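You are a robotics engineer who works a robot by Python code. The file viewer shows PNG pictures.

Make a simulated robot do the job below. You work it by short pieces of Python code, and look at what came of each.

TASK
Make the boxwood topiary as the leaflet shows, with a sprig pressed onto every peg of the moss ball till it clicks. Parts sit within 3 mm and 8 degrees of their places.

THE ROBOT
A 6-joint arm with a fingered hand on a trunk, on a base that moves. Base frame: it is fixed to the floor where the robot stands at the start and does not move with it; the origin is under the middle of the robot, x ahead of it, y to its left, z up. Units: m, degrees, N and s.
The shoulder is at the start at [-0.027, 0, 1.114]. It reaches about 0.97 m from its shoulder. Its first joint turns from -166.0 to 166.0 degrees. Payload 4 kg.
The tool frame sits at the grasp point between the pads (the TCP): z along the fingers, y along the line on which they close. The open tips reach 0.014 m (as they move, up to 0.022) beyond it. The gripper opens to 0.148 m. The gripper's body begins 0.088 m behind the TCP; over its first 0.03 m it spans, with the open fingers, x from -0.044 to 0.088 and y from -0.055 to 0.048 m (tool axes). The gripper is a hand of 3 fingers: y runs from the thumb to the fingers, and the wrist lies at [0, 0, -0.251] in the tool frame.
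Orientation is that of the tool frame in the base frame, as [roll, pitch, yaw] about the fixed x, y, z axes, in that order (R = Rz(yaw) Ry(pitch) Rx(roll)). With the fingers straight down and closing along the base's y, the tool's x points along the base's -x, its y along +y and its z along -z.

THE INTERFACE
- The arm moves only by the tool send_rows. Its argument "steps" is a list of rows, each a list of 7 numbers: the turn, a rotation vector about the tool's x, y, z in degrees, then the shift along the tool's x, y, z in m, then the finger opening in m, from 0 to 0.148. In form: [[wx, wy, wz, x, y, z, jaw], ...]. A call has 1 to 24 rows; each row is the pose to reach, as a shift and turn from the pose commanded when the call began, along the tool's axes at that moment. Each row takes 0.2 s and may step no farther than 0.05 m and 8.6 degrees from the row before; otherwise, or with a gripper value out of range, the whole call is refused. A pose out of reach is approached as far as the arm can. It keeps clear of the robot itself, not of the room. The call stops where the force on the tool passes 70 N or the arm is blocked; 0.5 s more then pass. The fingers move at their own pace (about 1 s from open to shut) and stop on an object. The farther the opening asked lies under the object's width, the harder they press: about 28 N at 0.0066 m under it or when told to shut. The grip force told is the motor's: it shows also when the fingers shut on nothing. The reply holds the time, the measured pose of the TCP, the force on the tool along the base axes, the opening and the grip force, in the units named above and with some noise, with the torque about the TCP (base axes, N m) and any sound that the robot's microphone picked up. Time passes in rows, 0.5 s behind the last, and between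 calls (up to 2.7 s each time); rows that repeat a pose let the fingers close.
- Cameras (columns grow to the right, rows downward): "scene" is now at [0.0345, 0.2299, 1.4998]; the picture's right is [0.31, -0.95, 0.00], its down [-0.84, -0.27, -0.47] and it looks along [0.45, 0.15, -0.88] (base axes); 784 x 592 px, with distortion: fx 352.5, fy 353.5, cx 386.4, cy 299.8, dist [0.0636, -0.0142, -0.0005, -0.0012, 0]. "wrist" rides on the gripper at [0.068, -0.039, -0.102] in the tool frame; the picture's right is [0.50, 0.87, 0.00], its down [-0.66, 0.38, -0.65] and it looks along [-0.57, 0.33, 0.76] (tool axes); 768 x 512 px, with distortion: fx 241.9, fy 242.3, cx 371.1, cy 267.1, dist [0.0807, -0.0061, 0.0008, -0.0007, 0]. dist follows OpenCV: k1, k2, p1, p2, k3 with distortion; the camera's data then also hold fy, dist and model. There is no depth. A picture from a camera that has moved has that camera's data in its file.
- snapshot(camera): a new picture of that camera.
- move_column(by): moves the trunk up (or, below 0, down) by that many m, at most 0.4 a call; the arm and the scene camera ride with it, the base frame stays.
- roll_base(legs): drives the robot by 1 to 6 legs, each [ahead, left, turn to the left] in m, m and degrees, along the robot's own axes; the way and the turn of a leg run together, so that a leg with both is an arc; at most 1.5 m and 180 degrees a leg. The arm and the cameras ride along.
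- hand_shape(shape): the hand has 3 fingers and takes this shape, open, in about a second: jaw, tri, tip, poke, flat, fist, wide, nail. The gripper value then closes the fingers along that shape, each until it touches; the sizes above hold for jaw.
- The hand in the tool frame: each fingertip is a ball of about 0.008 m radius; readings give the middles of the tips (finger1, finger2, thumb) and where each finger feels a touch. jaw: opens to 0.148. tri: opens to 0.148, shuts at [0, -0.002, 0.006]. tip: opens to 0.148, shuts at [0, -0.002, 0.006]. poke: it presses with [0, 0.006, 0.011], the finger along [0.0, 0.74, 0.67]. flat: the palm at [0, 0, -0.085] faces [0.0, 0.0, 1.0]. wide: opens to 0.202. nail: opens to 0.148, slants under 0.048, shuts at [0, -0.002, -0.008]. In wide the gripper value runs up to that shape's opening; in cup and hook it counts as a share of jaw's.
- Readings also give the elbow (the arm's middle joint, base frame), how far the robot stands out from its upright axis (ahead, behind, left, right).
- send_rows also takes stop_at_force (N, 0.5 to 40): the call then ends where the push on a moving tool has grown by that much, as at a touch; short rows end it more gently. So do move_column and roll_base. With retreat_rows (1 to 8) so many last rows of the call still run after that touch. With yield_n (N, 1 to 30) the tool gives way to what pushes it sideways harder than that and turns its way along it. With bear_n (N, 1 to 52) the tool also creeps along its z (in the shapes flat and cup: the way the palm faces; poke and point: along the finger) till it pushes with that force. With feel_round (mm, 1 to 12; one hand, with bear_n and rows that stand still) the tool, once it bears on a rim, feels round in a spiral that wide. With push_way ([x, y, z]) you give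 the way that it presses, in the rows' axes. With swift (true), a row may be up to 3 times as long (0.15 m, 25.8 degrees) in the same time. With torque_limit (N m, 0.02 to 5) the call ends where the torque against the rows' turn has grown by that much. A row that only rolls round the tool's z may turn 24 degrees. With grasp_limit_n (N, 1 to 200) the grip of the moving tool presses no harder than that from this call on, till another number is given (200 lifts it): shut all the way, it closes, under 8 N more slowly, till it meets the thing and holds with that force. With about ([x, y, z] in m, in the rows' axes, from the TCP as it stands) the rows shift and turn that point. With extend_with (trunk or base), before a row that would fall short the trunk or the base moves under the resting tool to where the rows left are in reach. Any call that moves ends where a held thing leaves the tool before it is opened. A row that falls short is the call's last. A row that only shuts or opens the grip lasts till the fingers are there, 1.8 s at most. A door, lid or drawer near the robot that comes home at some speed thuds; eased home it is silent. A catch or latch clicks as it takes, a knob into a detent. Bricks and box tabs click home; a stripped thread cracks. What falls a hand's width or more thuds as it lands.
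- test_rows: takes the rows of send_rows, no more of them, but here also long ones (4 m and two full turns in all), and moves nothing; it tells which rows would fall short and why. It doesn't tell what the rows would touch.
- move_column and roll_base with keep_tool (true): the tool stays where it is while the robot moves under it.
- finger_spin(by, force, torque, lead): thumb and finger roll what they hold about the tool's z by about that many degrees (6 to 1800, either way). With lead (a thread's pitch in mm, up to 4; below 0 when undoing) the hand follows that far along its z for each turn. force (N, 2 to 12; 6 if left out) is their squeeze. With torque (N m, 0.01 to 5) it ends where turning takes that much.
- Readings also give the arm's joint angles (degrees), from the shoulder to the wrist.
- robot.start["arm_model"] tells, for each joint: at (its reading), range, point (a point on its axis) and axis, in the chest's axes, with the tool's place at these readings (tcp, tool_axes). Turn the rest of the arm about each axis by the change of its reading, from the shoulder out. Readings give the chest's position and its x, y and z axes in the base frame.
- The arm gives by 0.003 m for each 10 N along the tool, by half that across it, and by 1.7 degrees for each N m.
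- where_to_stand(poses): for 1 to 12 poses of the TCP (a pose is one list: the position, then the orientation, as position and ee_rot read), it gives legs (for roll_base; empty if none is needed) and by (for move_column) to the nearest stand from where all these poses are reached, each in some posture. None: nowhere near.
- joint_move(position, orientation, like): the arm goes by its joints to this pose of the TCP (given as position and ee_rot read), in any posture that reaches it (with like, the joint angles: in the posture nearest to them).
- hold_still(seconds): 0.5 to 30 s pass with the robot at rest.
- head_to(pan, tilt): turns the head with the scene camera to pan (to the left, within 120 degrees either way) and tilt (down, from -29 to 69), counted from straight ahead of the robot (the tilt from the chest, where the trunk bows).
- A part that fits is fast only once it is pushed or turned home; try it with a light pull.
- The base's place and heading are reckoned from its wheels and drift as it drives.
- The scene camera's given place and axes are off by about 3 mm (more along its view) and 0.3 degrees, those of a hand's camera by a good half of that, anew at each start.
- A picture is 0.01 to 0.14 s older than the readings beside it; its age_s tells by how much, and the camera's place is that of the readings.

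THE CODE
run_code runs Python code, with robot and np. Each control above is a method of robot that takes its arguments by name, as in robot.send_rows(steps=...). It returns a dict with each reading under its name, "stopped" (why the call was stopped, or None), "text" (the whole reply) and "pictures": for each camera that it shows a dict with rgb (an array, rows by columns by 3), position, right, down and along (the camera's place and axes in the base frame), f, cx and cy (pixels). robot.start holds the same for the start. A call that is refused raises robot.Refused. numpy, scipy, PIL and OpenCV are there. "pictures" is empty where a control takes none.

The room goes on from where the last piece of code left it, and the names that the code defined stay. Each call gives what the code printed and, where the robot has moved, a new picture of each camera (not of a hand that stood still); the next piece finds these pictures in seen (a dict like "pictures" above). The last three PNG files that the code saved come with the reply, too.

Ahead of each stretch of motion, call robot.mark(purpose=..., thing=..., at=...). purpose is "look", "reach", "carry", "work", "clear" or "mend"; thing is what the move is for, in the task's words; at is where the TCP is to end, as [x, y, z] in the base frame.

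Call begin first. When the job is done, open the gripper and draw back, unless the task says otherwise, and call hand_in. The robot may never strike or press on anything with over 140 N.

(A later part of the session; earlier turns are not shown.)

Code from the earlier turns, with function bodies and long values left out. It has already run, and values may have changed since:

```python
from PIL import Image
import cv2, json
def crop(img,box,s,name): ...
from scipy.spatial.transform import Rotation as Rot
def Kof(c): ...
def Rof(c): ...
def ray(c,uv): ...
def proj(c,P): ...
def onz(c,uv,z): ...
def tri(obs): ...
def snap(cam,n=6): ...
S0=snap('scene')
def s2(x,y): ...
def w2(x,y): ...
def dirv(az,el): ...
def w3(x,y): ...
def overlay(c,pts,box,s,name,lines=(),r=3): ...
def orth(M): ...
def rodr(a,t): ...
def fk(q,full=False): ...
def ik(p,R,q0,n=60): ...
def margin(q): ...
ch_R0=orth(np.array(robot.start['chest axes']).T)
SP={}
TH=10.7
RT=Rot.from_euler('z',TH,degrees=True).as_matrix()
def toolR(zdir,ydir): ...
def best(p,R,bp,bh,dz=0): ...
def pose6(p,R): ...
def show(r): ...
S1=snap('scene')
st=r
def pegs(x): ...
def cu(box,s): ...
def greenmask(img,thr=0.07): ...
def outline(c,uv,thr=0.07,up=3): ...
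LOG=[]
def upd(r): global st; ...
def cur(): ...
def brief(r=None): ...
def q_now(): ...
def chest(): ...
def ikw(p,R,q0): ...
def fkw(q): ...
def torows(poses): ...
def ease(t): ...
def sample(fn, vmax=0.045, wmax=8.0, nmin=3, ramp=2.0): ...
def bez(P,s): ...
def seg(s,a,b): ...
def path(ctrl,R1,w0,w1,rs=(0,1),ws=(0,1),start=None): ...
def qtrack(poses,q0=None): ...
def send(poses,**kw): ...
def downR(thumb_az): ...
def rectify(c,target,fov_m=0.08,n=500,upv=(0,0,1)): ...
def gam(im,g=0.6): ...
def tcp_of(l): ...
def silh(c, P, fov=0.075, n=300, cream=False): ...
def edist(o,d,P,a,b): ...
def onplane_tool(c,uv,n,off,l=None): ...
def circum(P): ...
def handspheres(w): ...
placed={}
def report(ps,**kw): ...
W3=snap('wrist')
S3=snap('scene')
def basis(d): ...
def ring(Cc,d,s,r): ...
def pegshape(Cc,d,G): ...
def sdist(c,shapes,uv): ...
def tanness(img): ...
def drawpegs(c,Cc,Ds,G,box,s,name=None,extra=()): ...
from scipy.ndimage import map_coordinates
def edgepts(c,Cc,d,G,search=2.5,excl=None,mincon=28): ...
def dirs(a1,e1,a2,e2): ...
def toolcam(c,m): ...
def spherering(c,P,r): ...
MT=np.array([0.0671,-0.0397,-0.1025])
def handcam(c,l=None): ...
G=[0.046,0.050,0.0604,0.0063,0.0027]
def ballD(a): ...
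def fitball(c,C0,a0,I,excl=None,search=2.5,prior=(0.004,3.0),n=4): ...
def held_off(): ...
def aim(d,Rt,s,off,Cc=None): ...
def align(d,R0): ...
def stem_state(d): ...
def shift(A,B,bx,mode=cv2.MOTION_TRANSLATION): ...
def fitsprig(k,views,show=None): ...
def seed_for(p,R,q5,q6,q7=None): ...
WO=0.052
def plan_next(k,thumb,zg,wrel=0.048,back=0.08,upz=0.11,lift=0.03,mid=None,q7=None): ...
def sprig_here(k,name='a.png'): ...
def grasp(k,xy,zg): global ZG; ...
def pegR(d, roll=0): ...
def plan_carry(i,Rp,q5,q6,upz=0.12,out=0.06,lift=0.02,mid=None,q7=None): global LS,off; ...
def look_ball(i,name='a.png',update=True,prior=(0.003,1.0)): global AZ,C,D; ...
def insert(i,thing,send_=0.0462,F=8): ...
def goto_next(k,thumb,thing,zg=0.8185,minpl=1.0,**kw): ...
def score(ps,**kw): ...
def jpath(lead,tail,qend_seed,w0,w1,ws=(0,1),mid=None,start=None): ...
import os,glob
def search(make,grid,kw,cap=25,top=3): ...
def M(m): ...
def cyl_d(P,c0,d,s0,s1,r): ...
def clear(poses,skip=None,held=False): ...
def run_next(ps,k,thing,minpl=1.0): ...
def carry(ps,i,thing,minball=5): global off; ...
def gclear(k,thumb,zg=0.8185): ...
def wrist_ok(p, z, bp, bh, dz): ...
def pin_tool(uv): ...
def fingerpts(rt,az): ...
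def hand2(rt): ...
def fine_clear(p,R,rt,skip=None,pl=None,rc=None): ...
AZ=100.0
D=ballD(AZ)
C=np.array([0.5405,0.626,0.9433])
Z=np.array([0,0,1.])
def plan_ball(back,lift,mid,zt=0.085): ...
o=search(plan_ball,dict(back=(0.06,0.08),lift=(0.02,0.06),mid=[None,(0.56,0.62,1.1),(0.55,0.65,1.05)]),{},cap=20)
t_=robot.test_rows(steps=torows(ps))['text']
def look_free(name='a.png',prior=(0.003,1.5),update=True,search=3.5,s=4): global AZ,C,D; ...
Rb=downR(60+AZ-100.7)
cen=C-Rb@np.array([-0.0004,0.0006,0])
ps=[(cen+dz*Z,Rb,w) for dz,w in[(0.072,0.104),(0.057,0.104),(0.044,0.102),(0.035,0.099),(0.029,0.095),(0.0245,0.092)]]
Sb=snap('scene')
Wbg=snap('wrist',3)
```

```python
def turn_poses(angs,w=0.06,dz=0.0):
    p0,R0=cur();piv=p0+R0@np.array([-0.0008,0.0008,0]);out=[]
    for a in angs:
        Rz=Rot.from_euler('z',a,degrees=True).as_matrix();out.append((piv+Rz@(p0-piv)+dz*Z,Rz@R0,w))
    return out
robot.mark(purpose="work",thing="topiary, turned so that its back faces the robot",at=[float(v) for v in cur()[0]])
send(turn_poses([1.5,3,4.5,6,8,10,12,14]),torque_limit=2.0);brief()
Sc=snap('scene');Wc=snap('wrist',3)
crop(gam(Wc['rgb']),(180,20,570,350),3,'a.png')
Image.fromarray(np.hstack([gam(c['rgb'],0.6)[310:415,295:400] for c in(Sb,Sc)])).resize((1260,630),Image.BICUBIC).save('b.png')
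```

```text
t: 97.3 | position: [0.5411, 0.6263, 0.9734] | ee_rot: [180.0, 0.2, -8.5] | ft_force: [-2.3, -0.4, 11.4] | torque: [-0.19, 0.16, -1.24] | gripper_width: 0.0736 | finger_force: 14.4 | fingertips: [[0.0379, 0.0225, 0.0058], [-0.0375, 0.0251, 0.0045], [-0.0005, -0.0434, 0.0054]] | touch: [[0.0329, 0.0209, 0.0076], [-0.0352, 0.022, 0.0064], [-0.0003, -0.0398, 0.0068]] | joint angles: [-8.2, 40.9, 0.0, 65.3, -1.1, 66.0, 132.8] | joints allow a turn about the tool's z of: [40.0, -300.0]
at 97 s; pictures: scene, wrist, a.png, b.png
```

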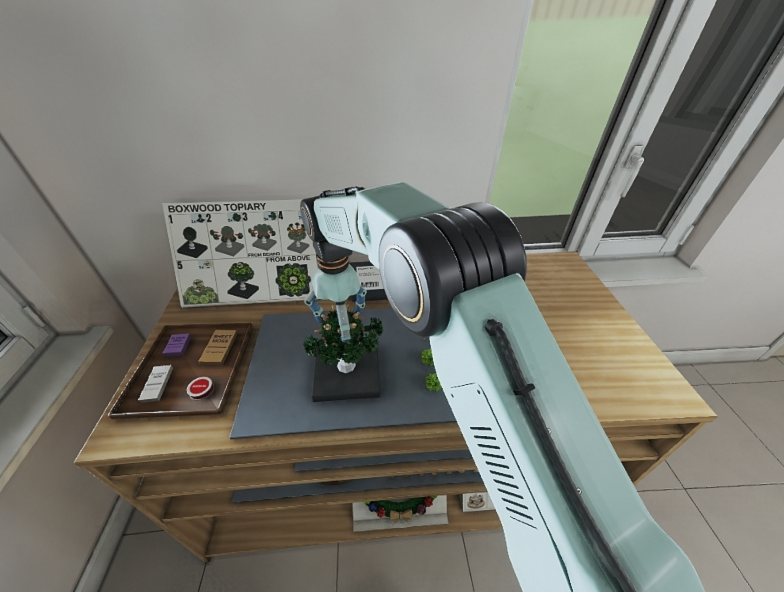

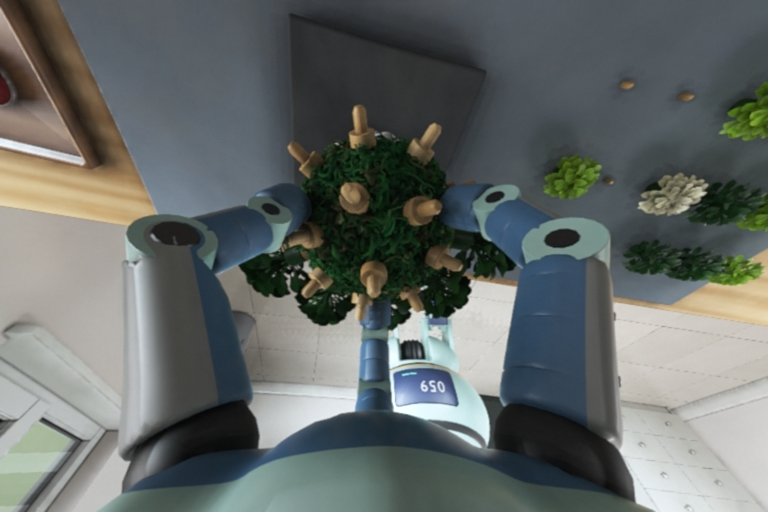

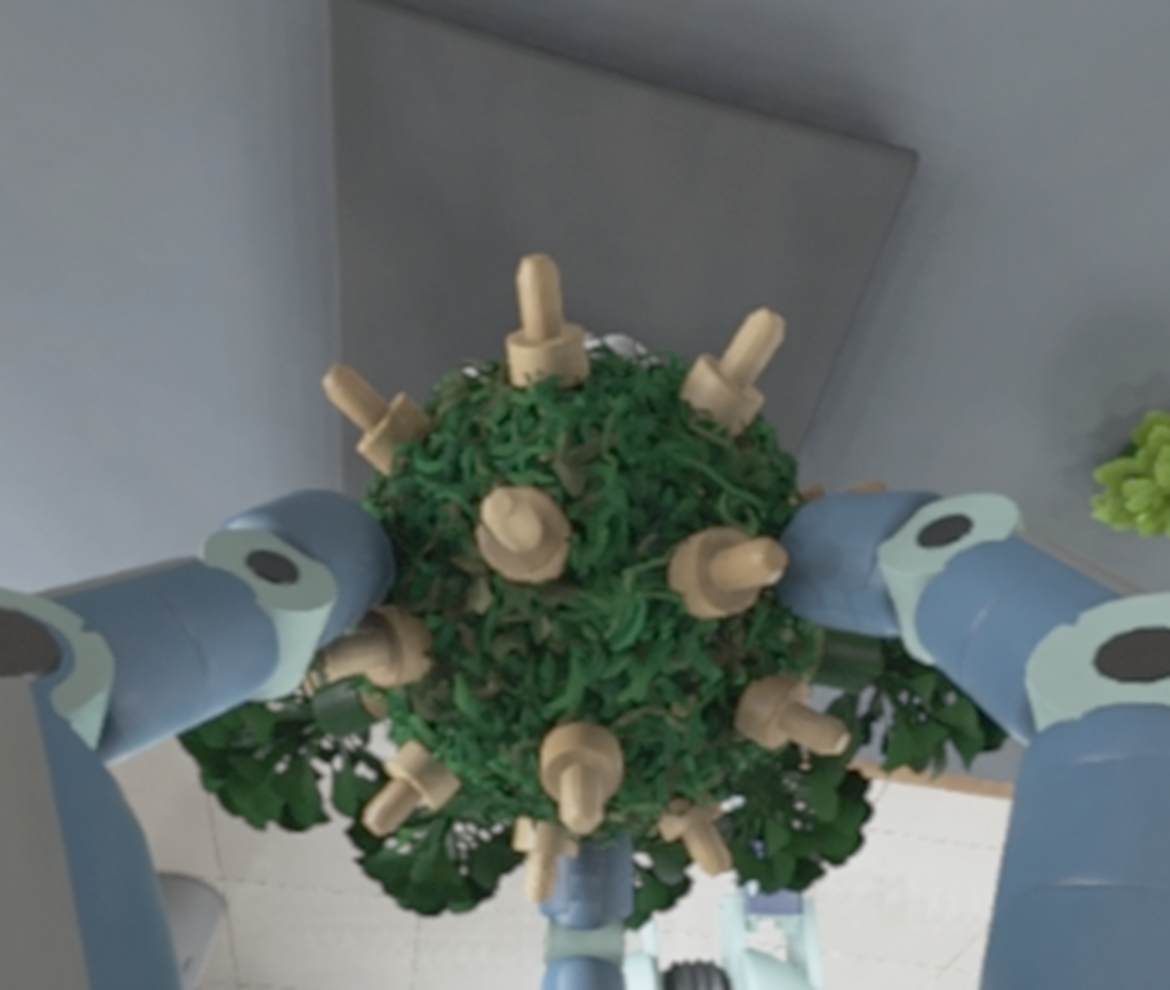

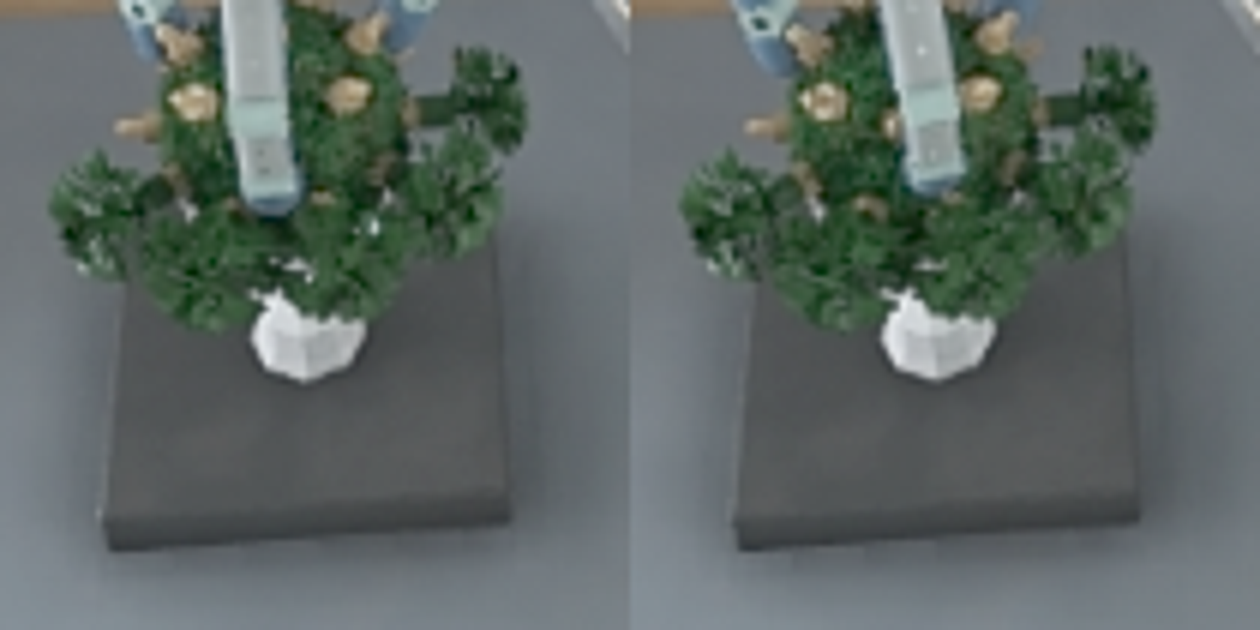

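```python
def edge_line(c,p,q,half=3.5):
    g=cv2.GaussianBlur(c['rgb'].astype(np.float32).mean(2),(0,0),0.6);p=np.array(p,float);q=np.array(q,float)
    t=(q-p)/np.linalg.norm(q-p);n=np.array([-t[1],t[0]]);ts=np.arange(-half,half+.01,0.1);out=[]
    S=np.linspace(0,1,40)
    for s in S:
        xy=p+(q-p)*s+np.outer(ts,n);pr=map_coordinates(g,[xy[:,1],xy[:,0]],order=3);dg=np.abs(np.gradient(pr));j=dg.argmax();w=np.clip(dg-0.6*dg[j],0,None)*(np.abs(ts-ts[j])<1.2)
        out.append((w@ts)/w.sum())
    a=np.polyfit(S-0.5,out,1);return round(a[1],2),round(np.degrees(a[0]/np.linalg.norm(q-p)),2)
for nm,c in(('S1',S1),('S3',S3),('Sb',Sb),('Sc',Sc)):
    print(nm,'front',edge_line(c,(315,401.3),(378,397),2.5),'left',edge_line(c,(312.5,392),(314.5,368),2.5),'matfront',edge_line(c,(260,436),(420,426),3),shift(Sb,c,(170,205,290,300)),shift(Sb,c,(120,330,250,415)),'foot',shift(Sb,c,(337,366,355,377)))
def topview(c,z,cen,half=0.13,n=650):
    g=np.linspace(-half,half,n);U_,V_=np.meshgrid(g,g);P=np.array(cen)*[1,1,0]+(-V_[...,None])*RT[:,0]+(-U_[...,None])*RT[:,1]+z*Z
    uv=proj(c,P.reshape(-1,3)).reshape(n,n,2).astype(np.float32);return cv2.remap(c['rgb'],uv[...,0],uv[...,1],cv2.INTER_CUBIC)
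Image.fromarray(np.hstack([gam(topview(handcam(Wbg,LOG[-2]),0.809,C),0.5),gam(topview(handcam(Wc),0.809,C),0.5)])).save('a.png')
```

```text
S1 front (np.float64(0.26), np.float64(-0.13)) left (np.float64(-0.1), np.float64(0.2)) matfront (np.float64(-2.3), np.float64(-0.6)) [ 0.04 -0.06] [ 0.04 -0.05] foot [ 0.09 -0.01]
S3 front (np.float64(0.27), np.float64(-0.13)) left (np.float64(-0.11), np.float64(0.15)) matfront (np.float64(-2.28), np.float64(-0.59)) [ 0.05 -0.06] [-0.02 -0.03] foot [0.08 0.01]
Sb front (np.float64(0.24), np.float64(0.01)) left (np.float64(-0.16), np.float64(0.21)) matfront (np.float64(-2.3), np.float64(-0.61)) [0. 0.] [0. 0.] foot [0. 0.]
Sc front (np.float64(0.07), np.float64(-0.02)) left (np.float64(-0.17), np.float64(0.16)) matfront (np.float64(-2.3), np.float64(-0.27)) [0.18 0.15] [ 0.26 -0.14] foot [-0.   -0.11]
at 97 s; pictures: a.png
```

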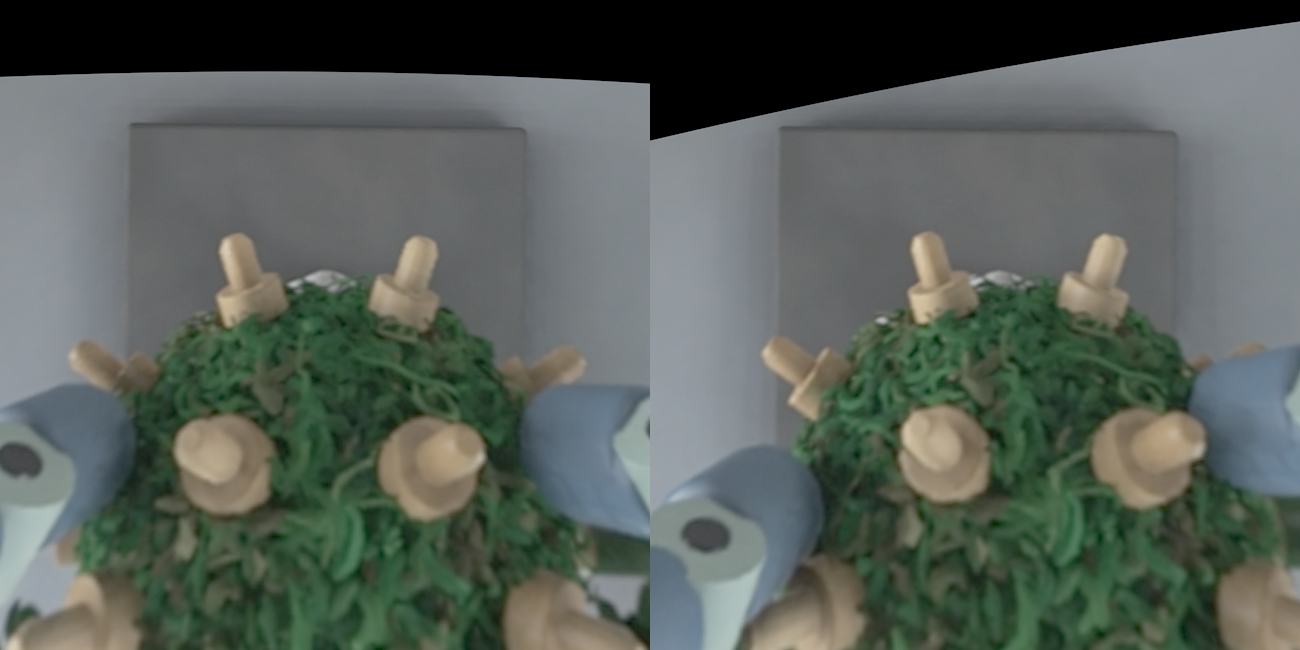

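```python
def tiltz(d,tilt,ph):
    up=np.cross(d,np.cross(Z,d));up/=np.linalg.norm(up);sd=np.cross(up,d)
    return -(np.cos(np.radians(tilt))*d+np.sin(np.radians(tilt))*(np.cos(np.radians(ph))*up+np.sin(np.radians(ph))*sd))
def stand_of(r):
    if r.get('legs') is None: return r['text']
    x,y,h=st['robot x, y, heading']
    for a,l,t in r['legs']:
        hh=np.radians(h+t/2);x+=a*np.cos(hh)-l*np.sin(hh);y+=a*np.sin(hh)+l*np.cos(hh);h+=t
    return (RT.T@np.array([x,y,0]))[:2].round(3).tolist(),round(h-TH),r['by']
for i,opts in[(6,[(0,0)]),(7,[(0,0),(10,-60),(20,-60),(25,-45),(30,-45)]),(8,[(0,0),(15,45),(25,45),(30,45)]),(9,[(0,0)]),(0,[(0,0)])]:
    for tilt,ph in opts:
        z=tiltz(D[i],tilt,ph);Rp=toolR(z,[0,0,-1])
        r=robot.where_to_stand(poses=[pose6(C+s*D[i]-0.006*z,Rp) for s in(0.072,0.095)]);print(i,tilt,ph,stand_of(r))
```

```text
6 0 0 ([0.199, 0.15], 15, -0.2)
7 0 0 legs: None
by: None
7 10 -60 legs: None
by: None
7 20 -60 legs: None
by: None
7 25 -45 legs: None
by: None
7 30 -45 legs: None
by: None
8 0 0 legs: None
by: None
8 15 45 legs: None
by: None
8 25 45 legs: None
by: None
8 30 45 legs: None
by: None
9 0 0 ([0.187, 0.768], 105, 0.0)
0 0 0 ([0.154, 0.604], 15, -0.2)
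at 97 s; pictures: scene, wrist
```

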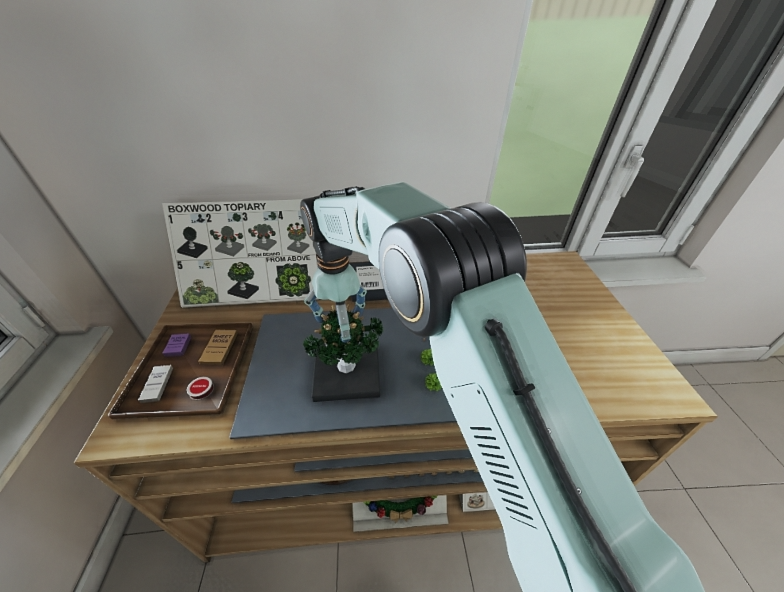

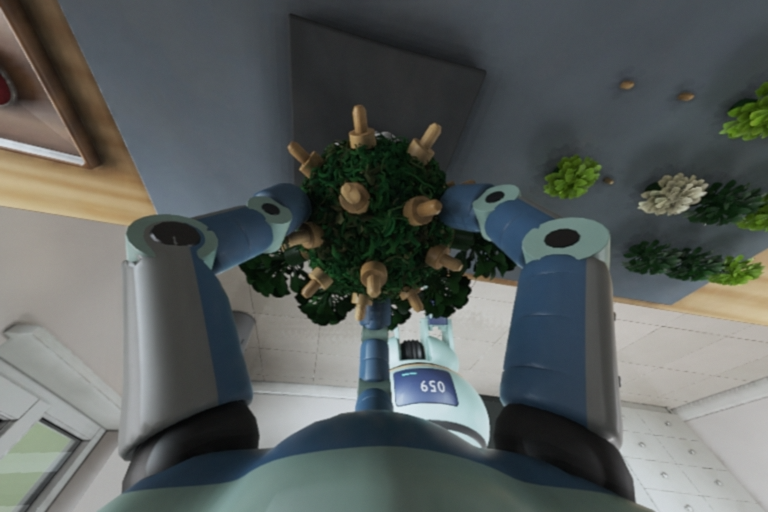

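```python
robot.mark(purpose="mend",thing="moss ball, gripped anew lower down after the slip",at=[float(v) for v in C+0.0215*Z])
rows=[[0,0,4,0,0,-0.001,0.087],[0,0,9,0,0,0,0.087],[0,0,14,0,0,0.002,0.087],[0,0,14,0,0,0.0038,0.087],[0,0,14,0,0,0.0038,0.06],[0,0,14,0,0,0.0038,0.06]]
r=upd(robot.send_rows(steps=rows,grasp_limit_n=40));brief()
p0,R0=cur();print([ (np.linalg.norm(p0+R0@np.array(t)-C).round(4),(p0+R0@np.array(t)-C).round(4)) for t in st['touch']])
Sb=snap('scene');Wbg=snap('wrist',3);lb=st
```

```text
t: 99.4 | position: [0.5425, 0.6272, 0.9655] | ee_rot: [-180.0, -0.2, -20.0] | ft_force: [0.5, 1.2, 0.2] | mean force: [0.1, 0.95, 0.67] | torque: [-0.11, -0.11, -0.07] | gripper_width: 0.0795 | finger_force: 28.2 | fingertips: [[0.0422, 0.0256, 0.0067], [-0.044, 0.0249, 0.0056], [0.0005, -0.046, 0.0049]] | touch: [[0.0397, 0.0232, 0.0098], [-0.0401, 0.0231, 0.0071], [-0.0014, -0.0419, 0.0069]] | joint angles: [-8.4, 41.1, 0.0, 66.2, -1.6, 64.4, 144.6] | joints allow a turn about the tool's z of: [20.0, -310.0]
[(np.float64(0.047), array([ 0.0296, -0.0343,  0.0123])), (np.float64(0.0482), array([-0.0454, -0.007 ,  0.0147])), (np.float64(0.0455), array([0.0132, 0.0409, 0.0151]))]
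at 99 s; pictures: scene, wrist
```

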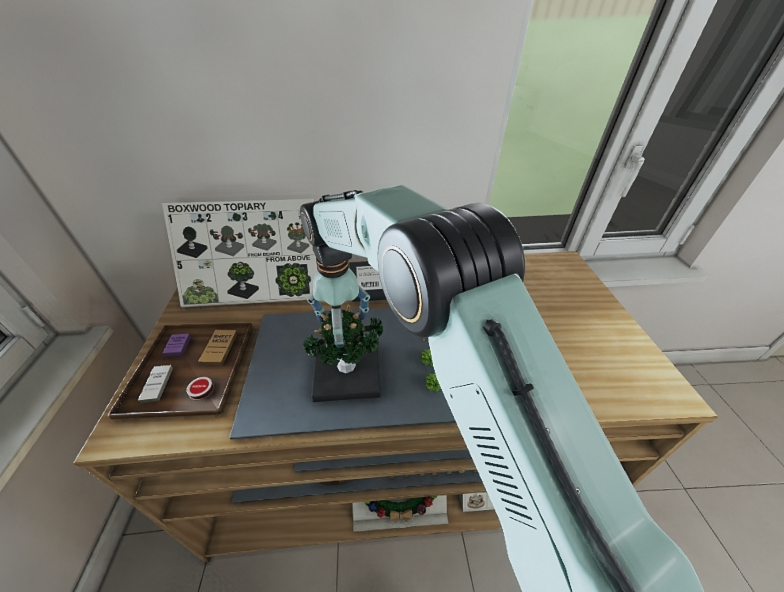

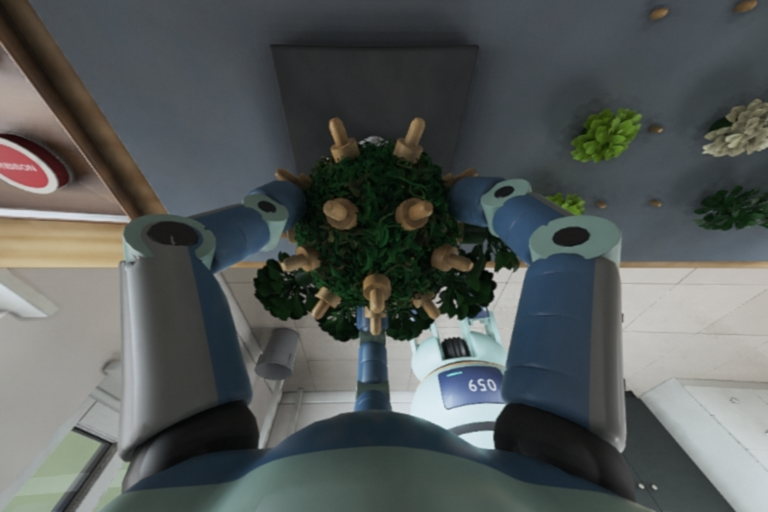

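```python
robot.mark(purpose="work",thing="topiary, its weight eased for the turn",at=[float(v) for v in cur()[0]+0.004*Z])
rows=[[0,0,0,0,0,-float(z),0.06] for z in(0.0012,0.0024,0.0036,0.0048,0.006,0.007,0.007,0.007)]
r=upd(robot.send_rows(steps=rows,stop_at_force=22));brief()
Sc=snap('scene');Wc=snap('wrist',3)
print('ball in wrist',shift(Wbg,Wc,(320,150,440,300)),'base corner',shift(Wbg,Wc,(255,30,295,70)),'pins',shift(Wbg,Wc,(560,100,680,170)))
print('front',edge_line(Sb,(315,401.3),(378,397),2.5),edge_line(Sc,(315,401.3),(378,397),2.5),shift(Sb,Sc,(120,330,250,415)),shift(Sb,Sc,(337,366,355,377)))
```

```text
t: 101.2 | position: [0.5426, 0.627, 0.966] | ee_rot: [-180.0, 0.0, -19.9] | ft_force: [0.5, 2.5, -10.6] | mean force: [0.55, 2.28, -9.87] | torque: [0.0, -0.03, 0.06] | gripper_width: 0.0793 | finger_force: 28.3 | fingertips: [[0.0422, 0.0256, 0.0067], [-0.044, 0.0249, 0.0056], [0.0005, -0.046, 0.0049]] | touch: [[0.0382, 0.0228, 0.0069], [-0.0394, 0.0232, 0.0068], [-0.0008, -0.0419, 0.0071]] | joint angles: [-8.3, 40.9, 0.0, 66.3, -1.4, 64.6, 144.4] | joints allow a turn about the tool's z of: [20.0, -310.0]
ball in wrist [-0.35 -0.49] base corner [-0.39 -1.08] pins [-0.33 -0.73]
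front (np.float64(0.21), np.float64(-0.08)) (np.float64(0.34), np.float64(-0.16)) [-0.09  0.05] [0.15 0.03]
at 101 s; pictures: scene, wrist
```

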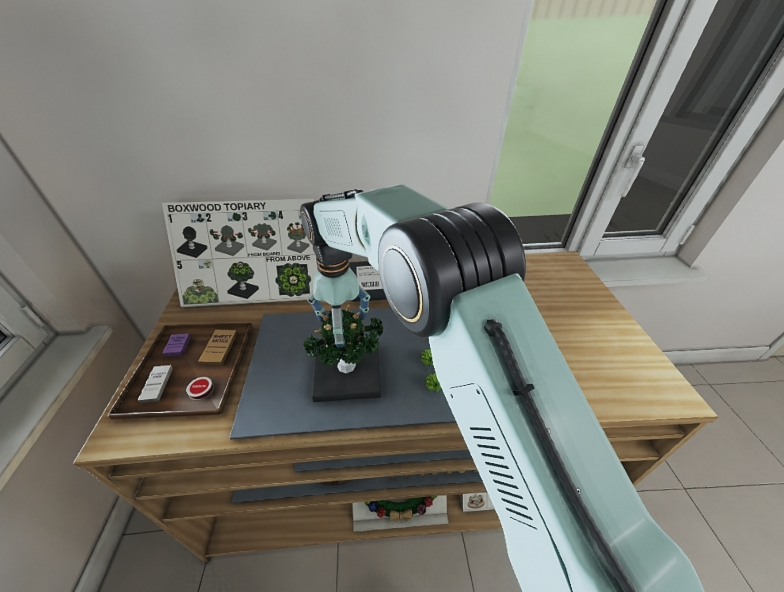

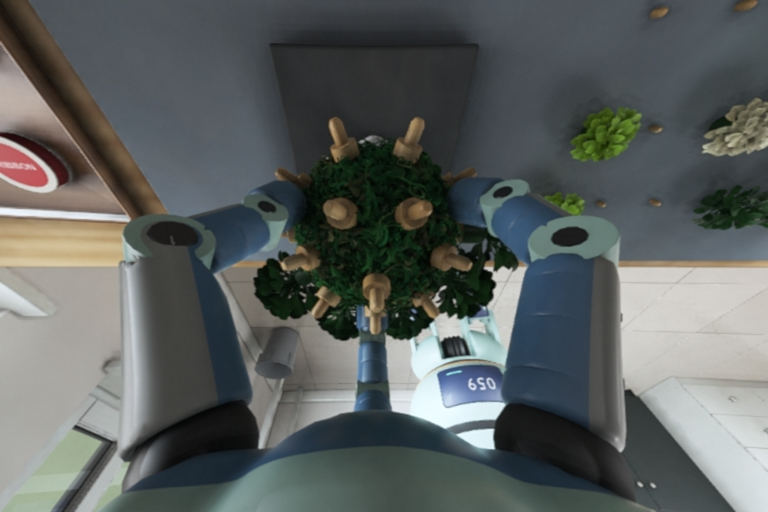

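```python
rows=[[0,0,0,0,0,-float(z),0.06] for z in(0.0015,0.003,0.0045,0.006,0.007,0.007,0.007)]
r=upd(robot.send_rows(steps=rows,stop_at_force=13));brief()
Sd=snap('scene');Wd=snap('wrist',3)
print('ball in wrist',shift(Wbg,Wd,(320,150,440,300)),'base corner',shift(Wbg,Wd,(255,30,295,70)),'pins',shift(Wbg,Wd,(560,100,680,170)))
print('front',edge_line(Sb,(315,401.3),(378,397),2.5),edge_line(Sd,(315,401.3),(378,397),2.5),shift(Sb,Sd,(120,330,250,415)),shift(Sb,Sd,(337,366,355,377)))
```

```text
t: 103.0 | position: [0.5425, 0.6268, 0.9782] | ee_rot: [-179.6, -0.3, -19.8] | ft_force: [-0.7, -0.8, -0.7] | mean force: [-0.7, -1.12, -0.71] | torque: [0.04, -0.31, -0.06] | gripper_width: 0.0698 | finger_force: 24.4 | fingertips: [[0.0352, 0.0218, 0.0051], [-0.0388, 0.0225, 0.0054], [0.0, -0.0387, 0.0037]] | touch: [[0.0323, 0.0204, 0.008], [-0.0363, 0.0209, 0.0054], [-0.0009, -0.0347, 0.0078]] | joint angles: [-8.3, 40.1, 0.0, 65.8, -1.4, 65.5, 144.5] | joints allow a turn about the tool's z of: [20.0, -310.0]
ball in wrist [ -1.13 -14.16] base corner [5.24 1.78] pins [-10.38  -2.44]
front (np.float64(0.21), np.float64(-0.08)) (np.float64(0.25), np.float64(-0.1)) [-0.07  0.05] [-0.06  0.03]
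at 103 s; pictures: scene, wrist
```

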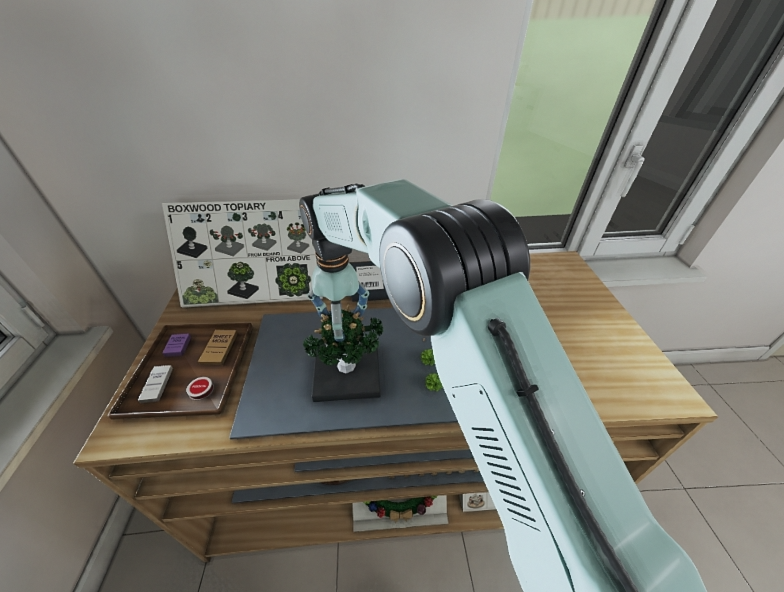

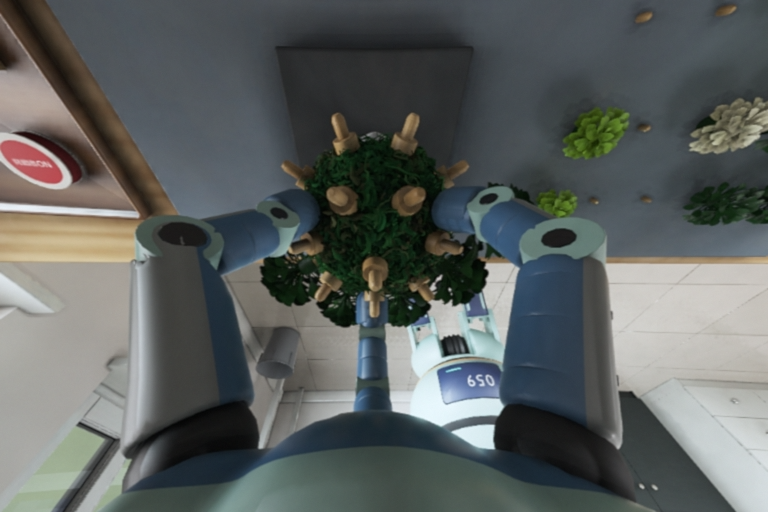

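```python
def loadpic(f):
    j=json.load(open(f));c={k:(np.array(v) if isinstance(v,list) else v) for k,v in j.items()};c['rgb']=np.array(Image.open(f.replace('.json','.png')).convert('RGB'));return c
L=sorted(glob.glob('pics/*_wrist.json'));seenp={}
for f in L:
    j=json.load(open(f));seenp.setdefault(tuple(j['position']),f)
for k,f in seenp.items(): print(f,k)
print(json.load(open(L[-1])).keys())
```

```text
pics/000_wrist.json (0.323, -0.1602, 1.1477)
pics/018_wrist.json (0.3994, 0.2808, 1.149)
pics/032_wrist.json (0.5924, 0.4605, 0.9772)
pics/046_wrist.json (0.5929, 0.4602, 0.9193)
pics/049_wrist.json (0.5918, 0.4602, 0.9196)
pics/053_wrist.json (0.5425, 0.4078, 1.0159)
pics/076_wrist.json (0.5325, 0.4373, 1.0184)
pics/086_wrist.json (0.5313, 0.4424, 1.018)
pics/096_wrist.json (0.5307, 0.4432, 1.0179)
pics/100_wrist.json (0.5309, 0.4429, 1.0182)
pics/104_wrist.json (0.6128, 0.4277, 0.9547)
pics/109_wrist.json (0.6131, 0.4279, 0.9225)
pics/113_wrist.json (0.4097, 0.4511, 1.0201)
pics/131_wrist.json (0.424, 0.4838, 1.018)
pics/133_wrist.json (0.5554, 0.4327, 0.954)
pics/145_wrist.json (0.552, 0.4293, 0.9247)
pics/150_wrist.json (0.3325, 0.5613, 1.0226)
pics/156_wrist.json (0.3603, 0.5778, 1.0184)
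pics/160_wrist.json (0.6808, 0.3835, 0.9523)
pics/165_wrist.json (0.6805, 0.3837, 0.9212)
pics/171_wrist.json (0.3328, 0.6947, 1.0222)
pics/177_wrist.json (0.3707, 0.6926, 1.0179)
pics/179_wrist.json (0.6142, 0.327, 0.9548)
pics/184_wrist.json (0.6116, 0.3276, 0.9202)
pics/187_wrist.json (0.4181, 0.8032, 1.018)
pics/199_wrist.json (0.4382, 0.7771, 1.0184)
pics/206_wrist.json (0.6215, 0.6404, 1.1314)
pics/219_wrist.json (0.6193, 0.6401, 1.0717)
pics/230_wrist.json (0.6148, 0.6555, 1.0767)
pics/254_wrist.json (0.6189, 0.6411, 1.0685)
pics/265_wrist.json (0.6203, 0.642, 1.0693)
pics/276_wrist.json (0.6193, 0.6405, 1.0812)
dict_keys(['position', 'right', 'down', 'along', 'f', 'cx', 'cy', 'fy', 'dist', 'model', 'age_s'])
at 103 s; pictures: none, as the robot has not moved
```

```python
Va=loadpic('pics/133_wrist.json');Vb=loadpic('pics/206_wrist.json');Vc=loadpic('pics/179_wrist.json');Vd=loadpic('pics/187_wrist.json')
bx,by,bh=st['robot x, y, heading'];Rh=Rot.from_euler('z',bh,degrees=True).as_matrix();B0=np.array([bx,by,0])
def grid_on(c,box,s,name):
    im=np.array(Image.fromarray(gam(c['rgb'],0.8)).crop(box).resize((int((box[2]-box[0])*s),int((box[3]-box[1])*s)),Image.BICUBIC));Image.fromarray(im).save(name)
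grid_on(Va,(0,110,220,400),3.5,'a.png');grid_on(Vb,(385,235,525,435),5,'b.png');grid_on(Vc,(240,270,390,430),6,'c.png')
```

```text
at 103 s; pictures: a.png, b.png, c.png
```

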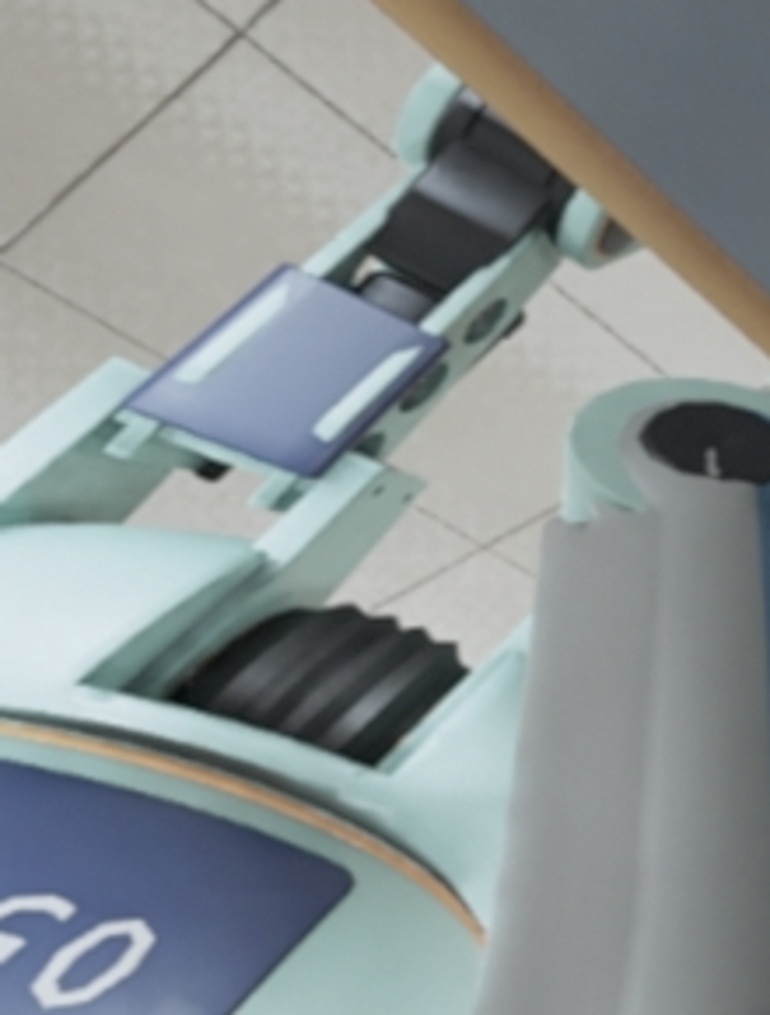

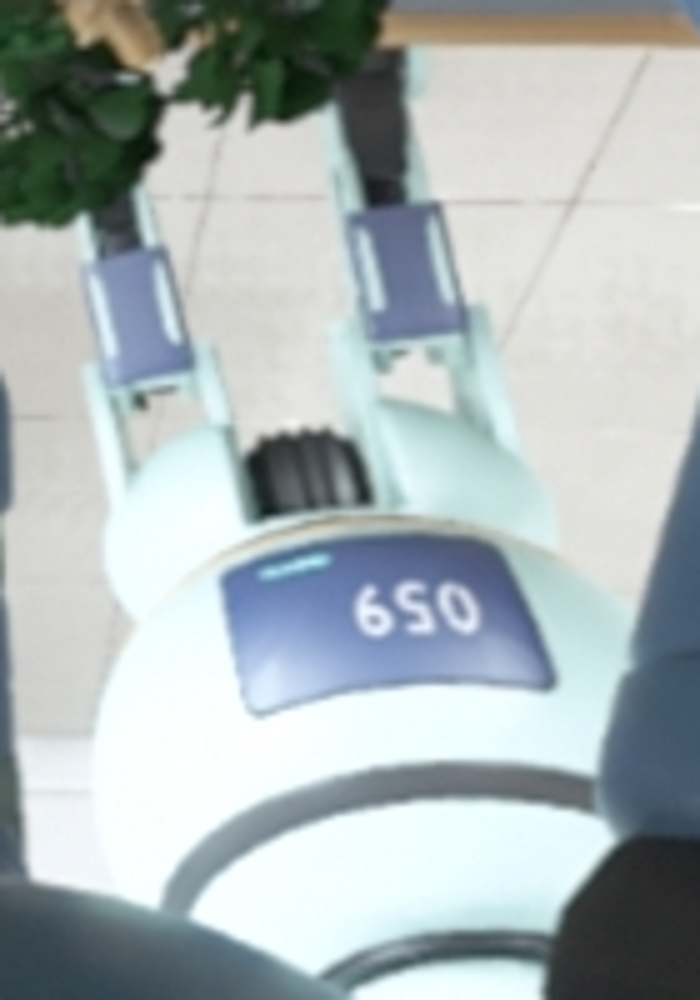

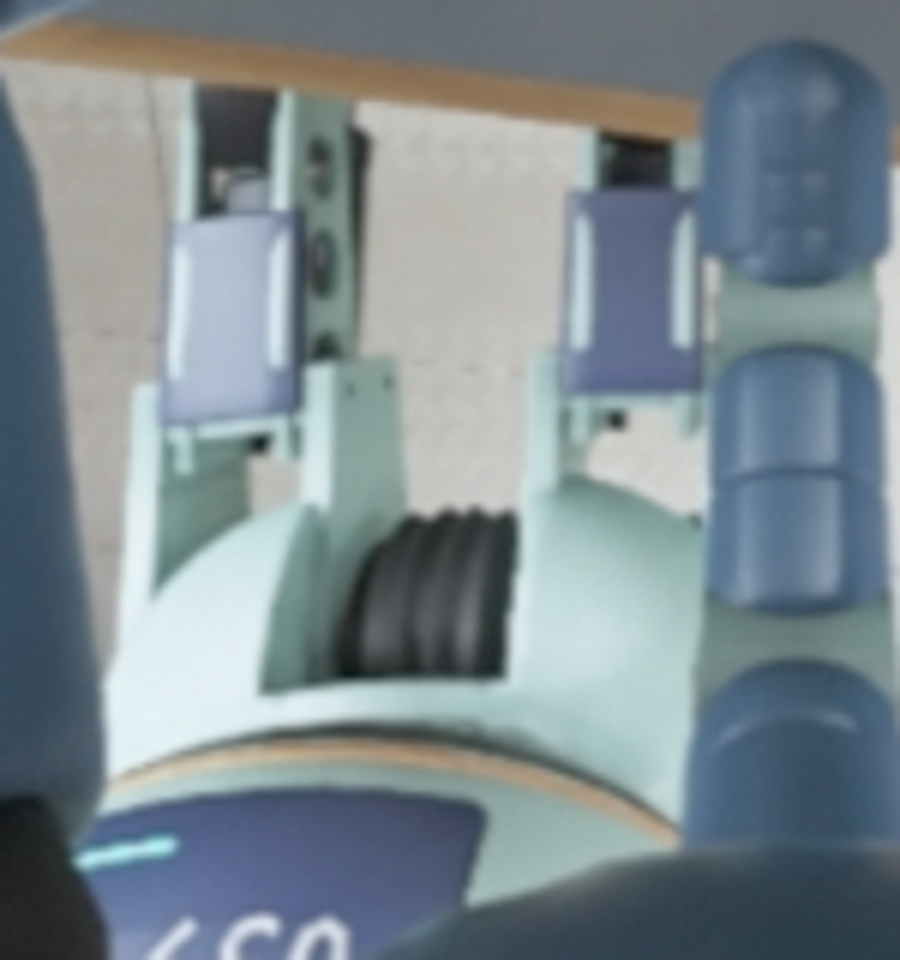

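```python
a=cu((0,110),3.5);b=cu((385,235),5);c_=cu((240,270),6)
def rb(P): return (Rh.T@(P-B0)).round(3)
pts={'plate lo out':[(Va,a(285,263)),(Vb,b(82,265)),(Vc,c_(168,218))],'plate lo in':[(Va,a(447,343)),(Vb,b(165,247)),(Vc,c_(303,210))],'plate hi in':[(Va,a(320,477)),(Vb,b(194,368)),(Vc,c_(300,413))],'screen corner':[(Va,a(352,880)),(Vb,b(497,545)),(Vc,c_(487,805))]}
for k,v in pts.items():
    P,e=tri(v);print(k,rb(P),e)
# knee discs in the first scene picture and in Va
for uv in[(427,490),(453,497),(437,476)]:
    print(uv,[ (onz(S0,uv,z)-[-0.0015,0.0026,0]).round(3).tolist() for z in(0.3,0.4,0.5)])
for q in[(425,115),(585,228),(440,65)]:
    print(q,[rb(onz(Va,a(*q),z)).tolist() for z in(0.3,0.35,0.4,0.45)])
print(RT.T@B0)
for uv in[(260,436),(420,426),(579,414)]: print(RT.T@onz(S1,uv,0.788))
for uv in[(75,462),(717,418)]: print('table',RT.T@onz(S1,uv,0.786))
for nm,uv in dict(lbl=(181,306),lbr=(323,299),boxl=(352,301),boxr=(390,299)).items(): print(nm,RT.T@onz(S1,uv,0.786))
print([ (RT.T@tri(v)[0],tri(v)[1]) for v in([(S1,(313,198)),(W3,(692,241))],[(S1,(162,203)),(W3,(531,148))])])
```

```text
plate lo out [0.034 0.122 0.505] [array([2.3, 0.1]), array([-0.2, -0.1]), array([-0.4,  0.8])]
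plate lo in [0.032 0.06  0.502] [array([2. , 0.6]), array([-0.2,  0.2]), array([-0.6,  0. ])]
plate hi in [-0.018  0.057  0.575] [array([0.4, 0.7]), array([0. , 0.3]), array([-0.3, -0.7])]
screen corner [ 0.047 -0.075  0.769] [array([3.1, 0.2]), array([-0.8, -0.3]), array([-0.7,  1.1])]
(427, 490) [[0.08, 0.115, 0.3], [0.077, 0.124, 0.4], [0.073, 0.134, 0.5]]
(453, 497) [[0.087, 0.038, 0.3], [0.083, 0.054, 0.4], [0.079, 0.07, 0.5]]
(437, 476) [[0.125, 0.096, 0.3], [0.118, 0.106, 0.4], [0.11, 0.117, 0.5]]
(425, 115) [[-0.009, 0.185, 0.3], [0.032, 0.164, 0.35], [0.074, 0.142, 0.4], [0.115, 0.121, 0.45]]
(585, 228) [[-0.018, 0.094, 0.3], [0.024, 0.08, 0.35], [0.066, 0.065, 0.4], [0.109, 0.051, 0.45]]
(440, 65) [[0.032, 0.186, 0.3], [0.071, 0.165, 0.35], [0.109, 0.143, 0.4], [0.147, 0.122, 0.45]]
[0.0873 0.2752 0.    ]
[0.493  0.7013 0.788 ]
[0.4834 0.3526 0.788 ]
[ 0.4848 -0.0106  0.788 ]
table [0.4784 1.0565 0.786 ]
table [ 0.4566 -0.3054  0.786 ]
lbl [0.9344 1.0091 0.786 ]
lbr [0.9297 0.5883 0.786 ]
boxl [0.9125 0.4981 0.786 ]
boxr [0.9115 0.3792 0.786 ]
[(array([1.0902, 0.5927, 1.0441]), [array([ 0.1, -0.1]), array([-0.7, -0.1])]), (array([1.0847, 1.0123, 1.0407]), [array([-0.3,  0.8]), array([ 1.1, -0.2])])]
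at 103 s; pictures: none, as the robot has not moved
```

```python
Ct=RT.T@C;print(Ct,AZ-TH)
def leaf_d(P):
    # distance of table-frame points to the leaflet board and the box
    P=np.atleast_2d(P);a0=np.array([0.930,0.786]);a1=np.array([1.09,1.044]);t=(a1-a0)/np.linalg.norm(a1-a0)
    q=P[:,[0,2]]-a0;s=np.clip(q@t,0,np.linalg.norm(a1-a0));d2=np.linalg.norm(q-np.outer(s,t),axis=1);dv=np.maximum(0,np.maximum(0.588-P[:,1],P[:,1]-1.012))
    b=np.linalg.norm(np.maximum(0,np.maximum(np.array([0.91,0.375,0.7])-P,P-np.array([1.04,0.50,0.88]))),axis=1)
    return np.minimum(np.hypot(d2,dv),b)
for az,bvs in[(342,np.arange(-0.05,0.6,0.1)),(18,np.arange(0.5,1.05,0.1))]:
  d=dirv(az-0.7,2.2)
  for bu in(0.30,0.32,0.34):
    row=[]
    for bv in bvs:
      res_=None
      for tilt in np.arange(5,50,1.):
        for ph in range(-90,91,10):
            z=tiltz(d,tilt,ph)
            m=min(wrist_ok(Ct+s*d-0.006*z,z,(bu,bv),0,0.053) for s in(0.068,0.088))
            lf=leaf_d(Ct+0.088*d-0.257*z)[0]-0.055
            if m>1.5 and lf>0.01 and(res_ is None or m>res_[0]): res_=(round(m,1),tilt,ph,round(lf*1000))
        if res_: break
      row.append((round(float(bv),2),)+(tuple(float(v) for v in res_[1:]) if res_ else ()))
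    print(az,bu,row)
```

```text
[0.6491 0.5146 0.9435] 89.43047061658146
342 0.3 [(-0.05, 35.0, -70.0, 99.0), (0.05, 25.0, -70.0, 73.0), (0.15, 20.0, -50.0, 81.0), (0.25, 20.0, -40.0, 90.0), (0.35, 22.0, -30.0, 105.0), (0.45, 26.0, -20.0, 127.0), (0.55, 30.0, -10.0, 147.0)]
342 0.32 [(-0.05, 31.0, -70.0, 88.0), (0.05, 21.0, -60.0, 74.0), (0.15, 17.0, -50.0, 71.0), (0.25, 17.0, -40.0, 79.0), (0.35, 19.0, -30.0, 94.0), (0.45, 23.0, -20.0, 115.0), (0.55, 27.0, -10.0, 136.0)]
342 0.34 [(-0.05, 27.0, -70.0, 78.0), (0.05, 17.0, -60.0, 62.0), (0.15, 14.0, -50.0, 62.0), (0.25, 14.0, -40.0, 69.0), (0.35, 16.0, -30.0, 83.0), (0.45, 19.0, -20.0, 100.0), (0.55, 24.0, -10.0, 124.0)]
18 0.3 [(0.5, 30.0, 10.0, 97.0), (0.6, 26.0, 30.0, 83.0), (0.7, 23.0, 40.0, 69.0), (0.8, 21.0, 50.0, 58.0), (0.9, 21.0, 60.0, 53.0), (1.0, 29.0, 60.0, 81.0)]
18 0.32 [(0.5, 27.0, 10.0, 85.0), (0.6, 23.0, 20.0, 71.0), (0.7, 20.0, 30.0, 60.0), (0.8, 18.0, 40.0, 51.0), (0.9, 18.0, 50.0, 48.0), (1.0, 24.0, 70.0, 56.0)]
18 0.34 [(0.5, 23.0, 10.0, 70.0), (0.6, 19.0, 20.0, 56.0), (0.7, 17.0, 30.0, 49.0), (0.8, 15.0, 40.0, 40.0), (0.9, 15.0, 50.0, 38.0), (1.0, 20.0, 60.0, 50.0)]
at 103 s; pictures: none, as the robot has not moved
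```

```python
def tiltgrip(thumb_az,th):
    # hand leaning towards its thumb side by th
    a=dirv(thumb_az+TH,0);z=-(np.cos(np.radians(th))*Z+np.sin(np.radians(th))*a);return toolR(z,-a)
NB=np.array([0.335,0.22]);NH=-0.9+TH     # next stand (table frame), heading in the base frame
nb=RT@np.r_[NB,0];Rn=Rot.from_euler('z',NH,degrees=True).as_matrix()
# hover over sprig (0,5) as it will be from the new stand, brought back to the present stand
ph_=np.r_[SP[0,5][:2],0.95];Rh_=tiltgrip(245,17)
tg=B0+Rh@Rn.T@(ph_-nb)-0.053*Z;Rg=Rh@Rn.T@Rh_;print(RT.T@tg)
p0,R0=cur()
fn=jpath([(p0+0.06*Z,R0),(p0+0.11*Z,R0)],[(tg+0.15*Z,Rg),(tg+0.05*Z,Rg),(tg,Rg)],seed_for(tg,Rg,0,50),0.094,WO+0.004,ws=(0.45,0.95))
ps=[(p0,R0,0.094)]+sample(fn,vmax=0.04);report(ps);print([tuple(map(float,fine_clear(p,R,w/2+0.008))) for p,R,w in ps[:8]])
```

```text
[0.5245 0.1942 0.897 ]
[[  -8   40   66   -1   65  144    0   -6    6  199  176]
 [  -8   39   65   -1   67  144    0    1   16  208  189]
 [  -8   38   64   -1   70  140    0   14   35  223  212]
 [  -7   36   65    0   71  130    0   19   49  230  225]
 [  -6   34   67    1   72  121    0   22   58  231  231]
 [  -4   33   69    2   72  112    0   25   60  231  234]
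 [  -3   32   70    3   72  102    0   30   63  230  236]
 [  -2   31   72    4   71   93    0   37   63  224  238]
 [   0   30   74    5   71   83    0   45   63  218  238]
 [   1   29   76    6   70   73    0   56   62  212  239]
 [   3   27   78    7   70   64    0   63   62  207  239]
 [   4   27   80    8   69   54    0   65   62  203  237]
 [   6   26   82    9   69   44    0   69   62  199  235]
 [   7   25   84   10   68   34    0   73   63  195  231]
 [   9   24   86   12   67   24    0   78   66  192  228]
 [  11   23   87   13   66   14    0   84   70  188  224]
 [  12   23   89   14   65    3    0   92   77  184  220]
 [  14   22   91   15   64   -7    0  102   85  180  216]
 [  16   21   93   16   63  -17    0  113   92  177  212]
 [  18   21   95   17   62  -28    0  125  102  173  208]
 [  20   21   97   19   61  -39    0  139  113  170  204]
 [  22   20   99   20   60  -49    0  153  127  166  200]
 [  24   20  100   21   58  -60    0  169  142  162  194]
 [  26   20  102   23   57  -71    0  185  158  158  185]
 [  28   20  104   24   55  -82    0  203  175  153  174]
 [  29   21  106   26   53  -94    0  220  193  141  161]
 [  31   22  108   28   51 -105    0  236  208  123  146]
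 [  33   24  109   30   47 -117    0  242  215  100  123]
 [  33   26  110   32   44 -124    0  243  216   77   98]
 [  33   28  111   33   42 -125    0  243  216   67   85]]
[(4.8, 6.7), (3.4, 17.1), (16.1, 35.9), (26.0, 49.4), (27.1, 59.0), (27.7, 61.3), (33.6, 63.7), (43.9, 64.2)]
at 103 s; pictures: none, as the robot has not moved
```

```python
FANG={'thumb':270,'f1':30,'f2':150}
def tiltgrip(A_az,th,fin='thumb'):
    a=dirv(A_az+TH,0);z=-(np.cos(np.radians(th))*Z+np.sin(np.radians(th))*a)
    return toolR(z,-a)@Rot.from_euler('z',270-FANG[fin],degrees=True).as_matrix()
def tiltpeg(d,th,ph,fin='thumb'):
    z=tiltz(d,th,ph);a=-z-d*(-z@d);a/=np.linalg.norm(a)
    return toolR(z,-a)@Rot.from_euler('z',270-FANG[fin],degrees=True).as_matrix()
_chest=chest;FAKE=[None]
def chest():
    if FAKE[0] is None: return _chest()
    bu,bv,hd,dz=FAKE[0];Rb_=Rot.from_euler('z',hd+TH,degrees=True).as_matrix()
    return RT@np.array([bu,bv,0])+Rb_@np.array([-0.056,-0.0017,1.1171+dz]),Rb_@ch_R0
FAKE[0]=(0.335,0.22,-0.9,0.053)
for fin in FANG:
    Rg=tiltgrip(245,17,fin);Rp=tiltpeg(D[7],17,-45,fin)
    print(fin,(Rg.T@Z).round(3),(Rp.T@D[7]).round(3),'pick',seed_for(SP[0,5],Rg,0,50).round(0),'peg',seed_for(C+0.09*D[7],Rp,50,110).round(0),'cam',(RT.T@Rp@MT).round(3),'turn',np.degrees(Rot.from_matrix(Rg.T@Rp).magnitude()).round())
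for roll in(-90,90,30,-30):
    Rp=pegR(D[6],roll);print(roll,[seed_for(C+s*D[6],Rp,70,110).round(0) for s in(0.078,0.113)],(Rp@MT).round(3))
FAKE[0]=None
```

```text
thumb [-0.     0.292 -0.956] [-0.     0.292 -0.956] pick [  32.   46.  108.   46.   30. -140.] peg [-13.  68.  57.  44. 109. -14.] cam [ 0.078 -0.027  0.099] turn 94.0
f1 [-0.253 -0.146 -0.956] [-0.253 -0.146 -0.956] pick [ 32.  46. 108.  46.  30. 100.] peg [ -13.   68.   57.   44.  109. -134.] cam [ 0.052 -0.118  0.002] turn 94.0
f2 [ 0.253 -0.146 -0.956] [ 0.253 -0.146 -0.956] pick [ 32.  46. 108.  46.  30. -20.] peg [-13.  68.  57.  44. 109. 106.] cam [ 0.126 -0.008 -0.026] turn 94.0
-90 [array([  -4.,   61.,   88.,   59.,   99., -161.]), array([  -1.,   63.,   83.,   56.,  103., -159.])] [ 0.028 -0.12  -0.036]
90 [array([-4., 61., 88., 59., 99., 19.]), array([ -1.,  63.,  83.,  56., 103.,  21.])] [ 0.119 -0.022  0.044]
30 [array([ -4.,  61.,  88.,  59.,  99., -41.]), array([ -1.,  63.,  83.,  56., 103., -39.])] [ 0.071 -0.07   0.082]
-30 [array([  -4.,   61.,   88.,   59.,   99., -101.]), array([ -1.,  63.,  83.,  56., 103., -99.])] [ 0.026 -0.119  0.042]
at 103 s; pictures: none, as the robot has not moved
```

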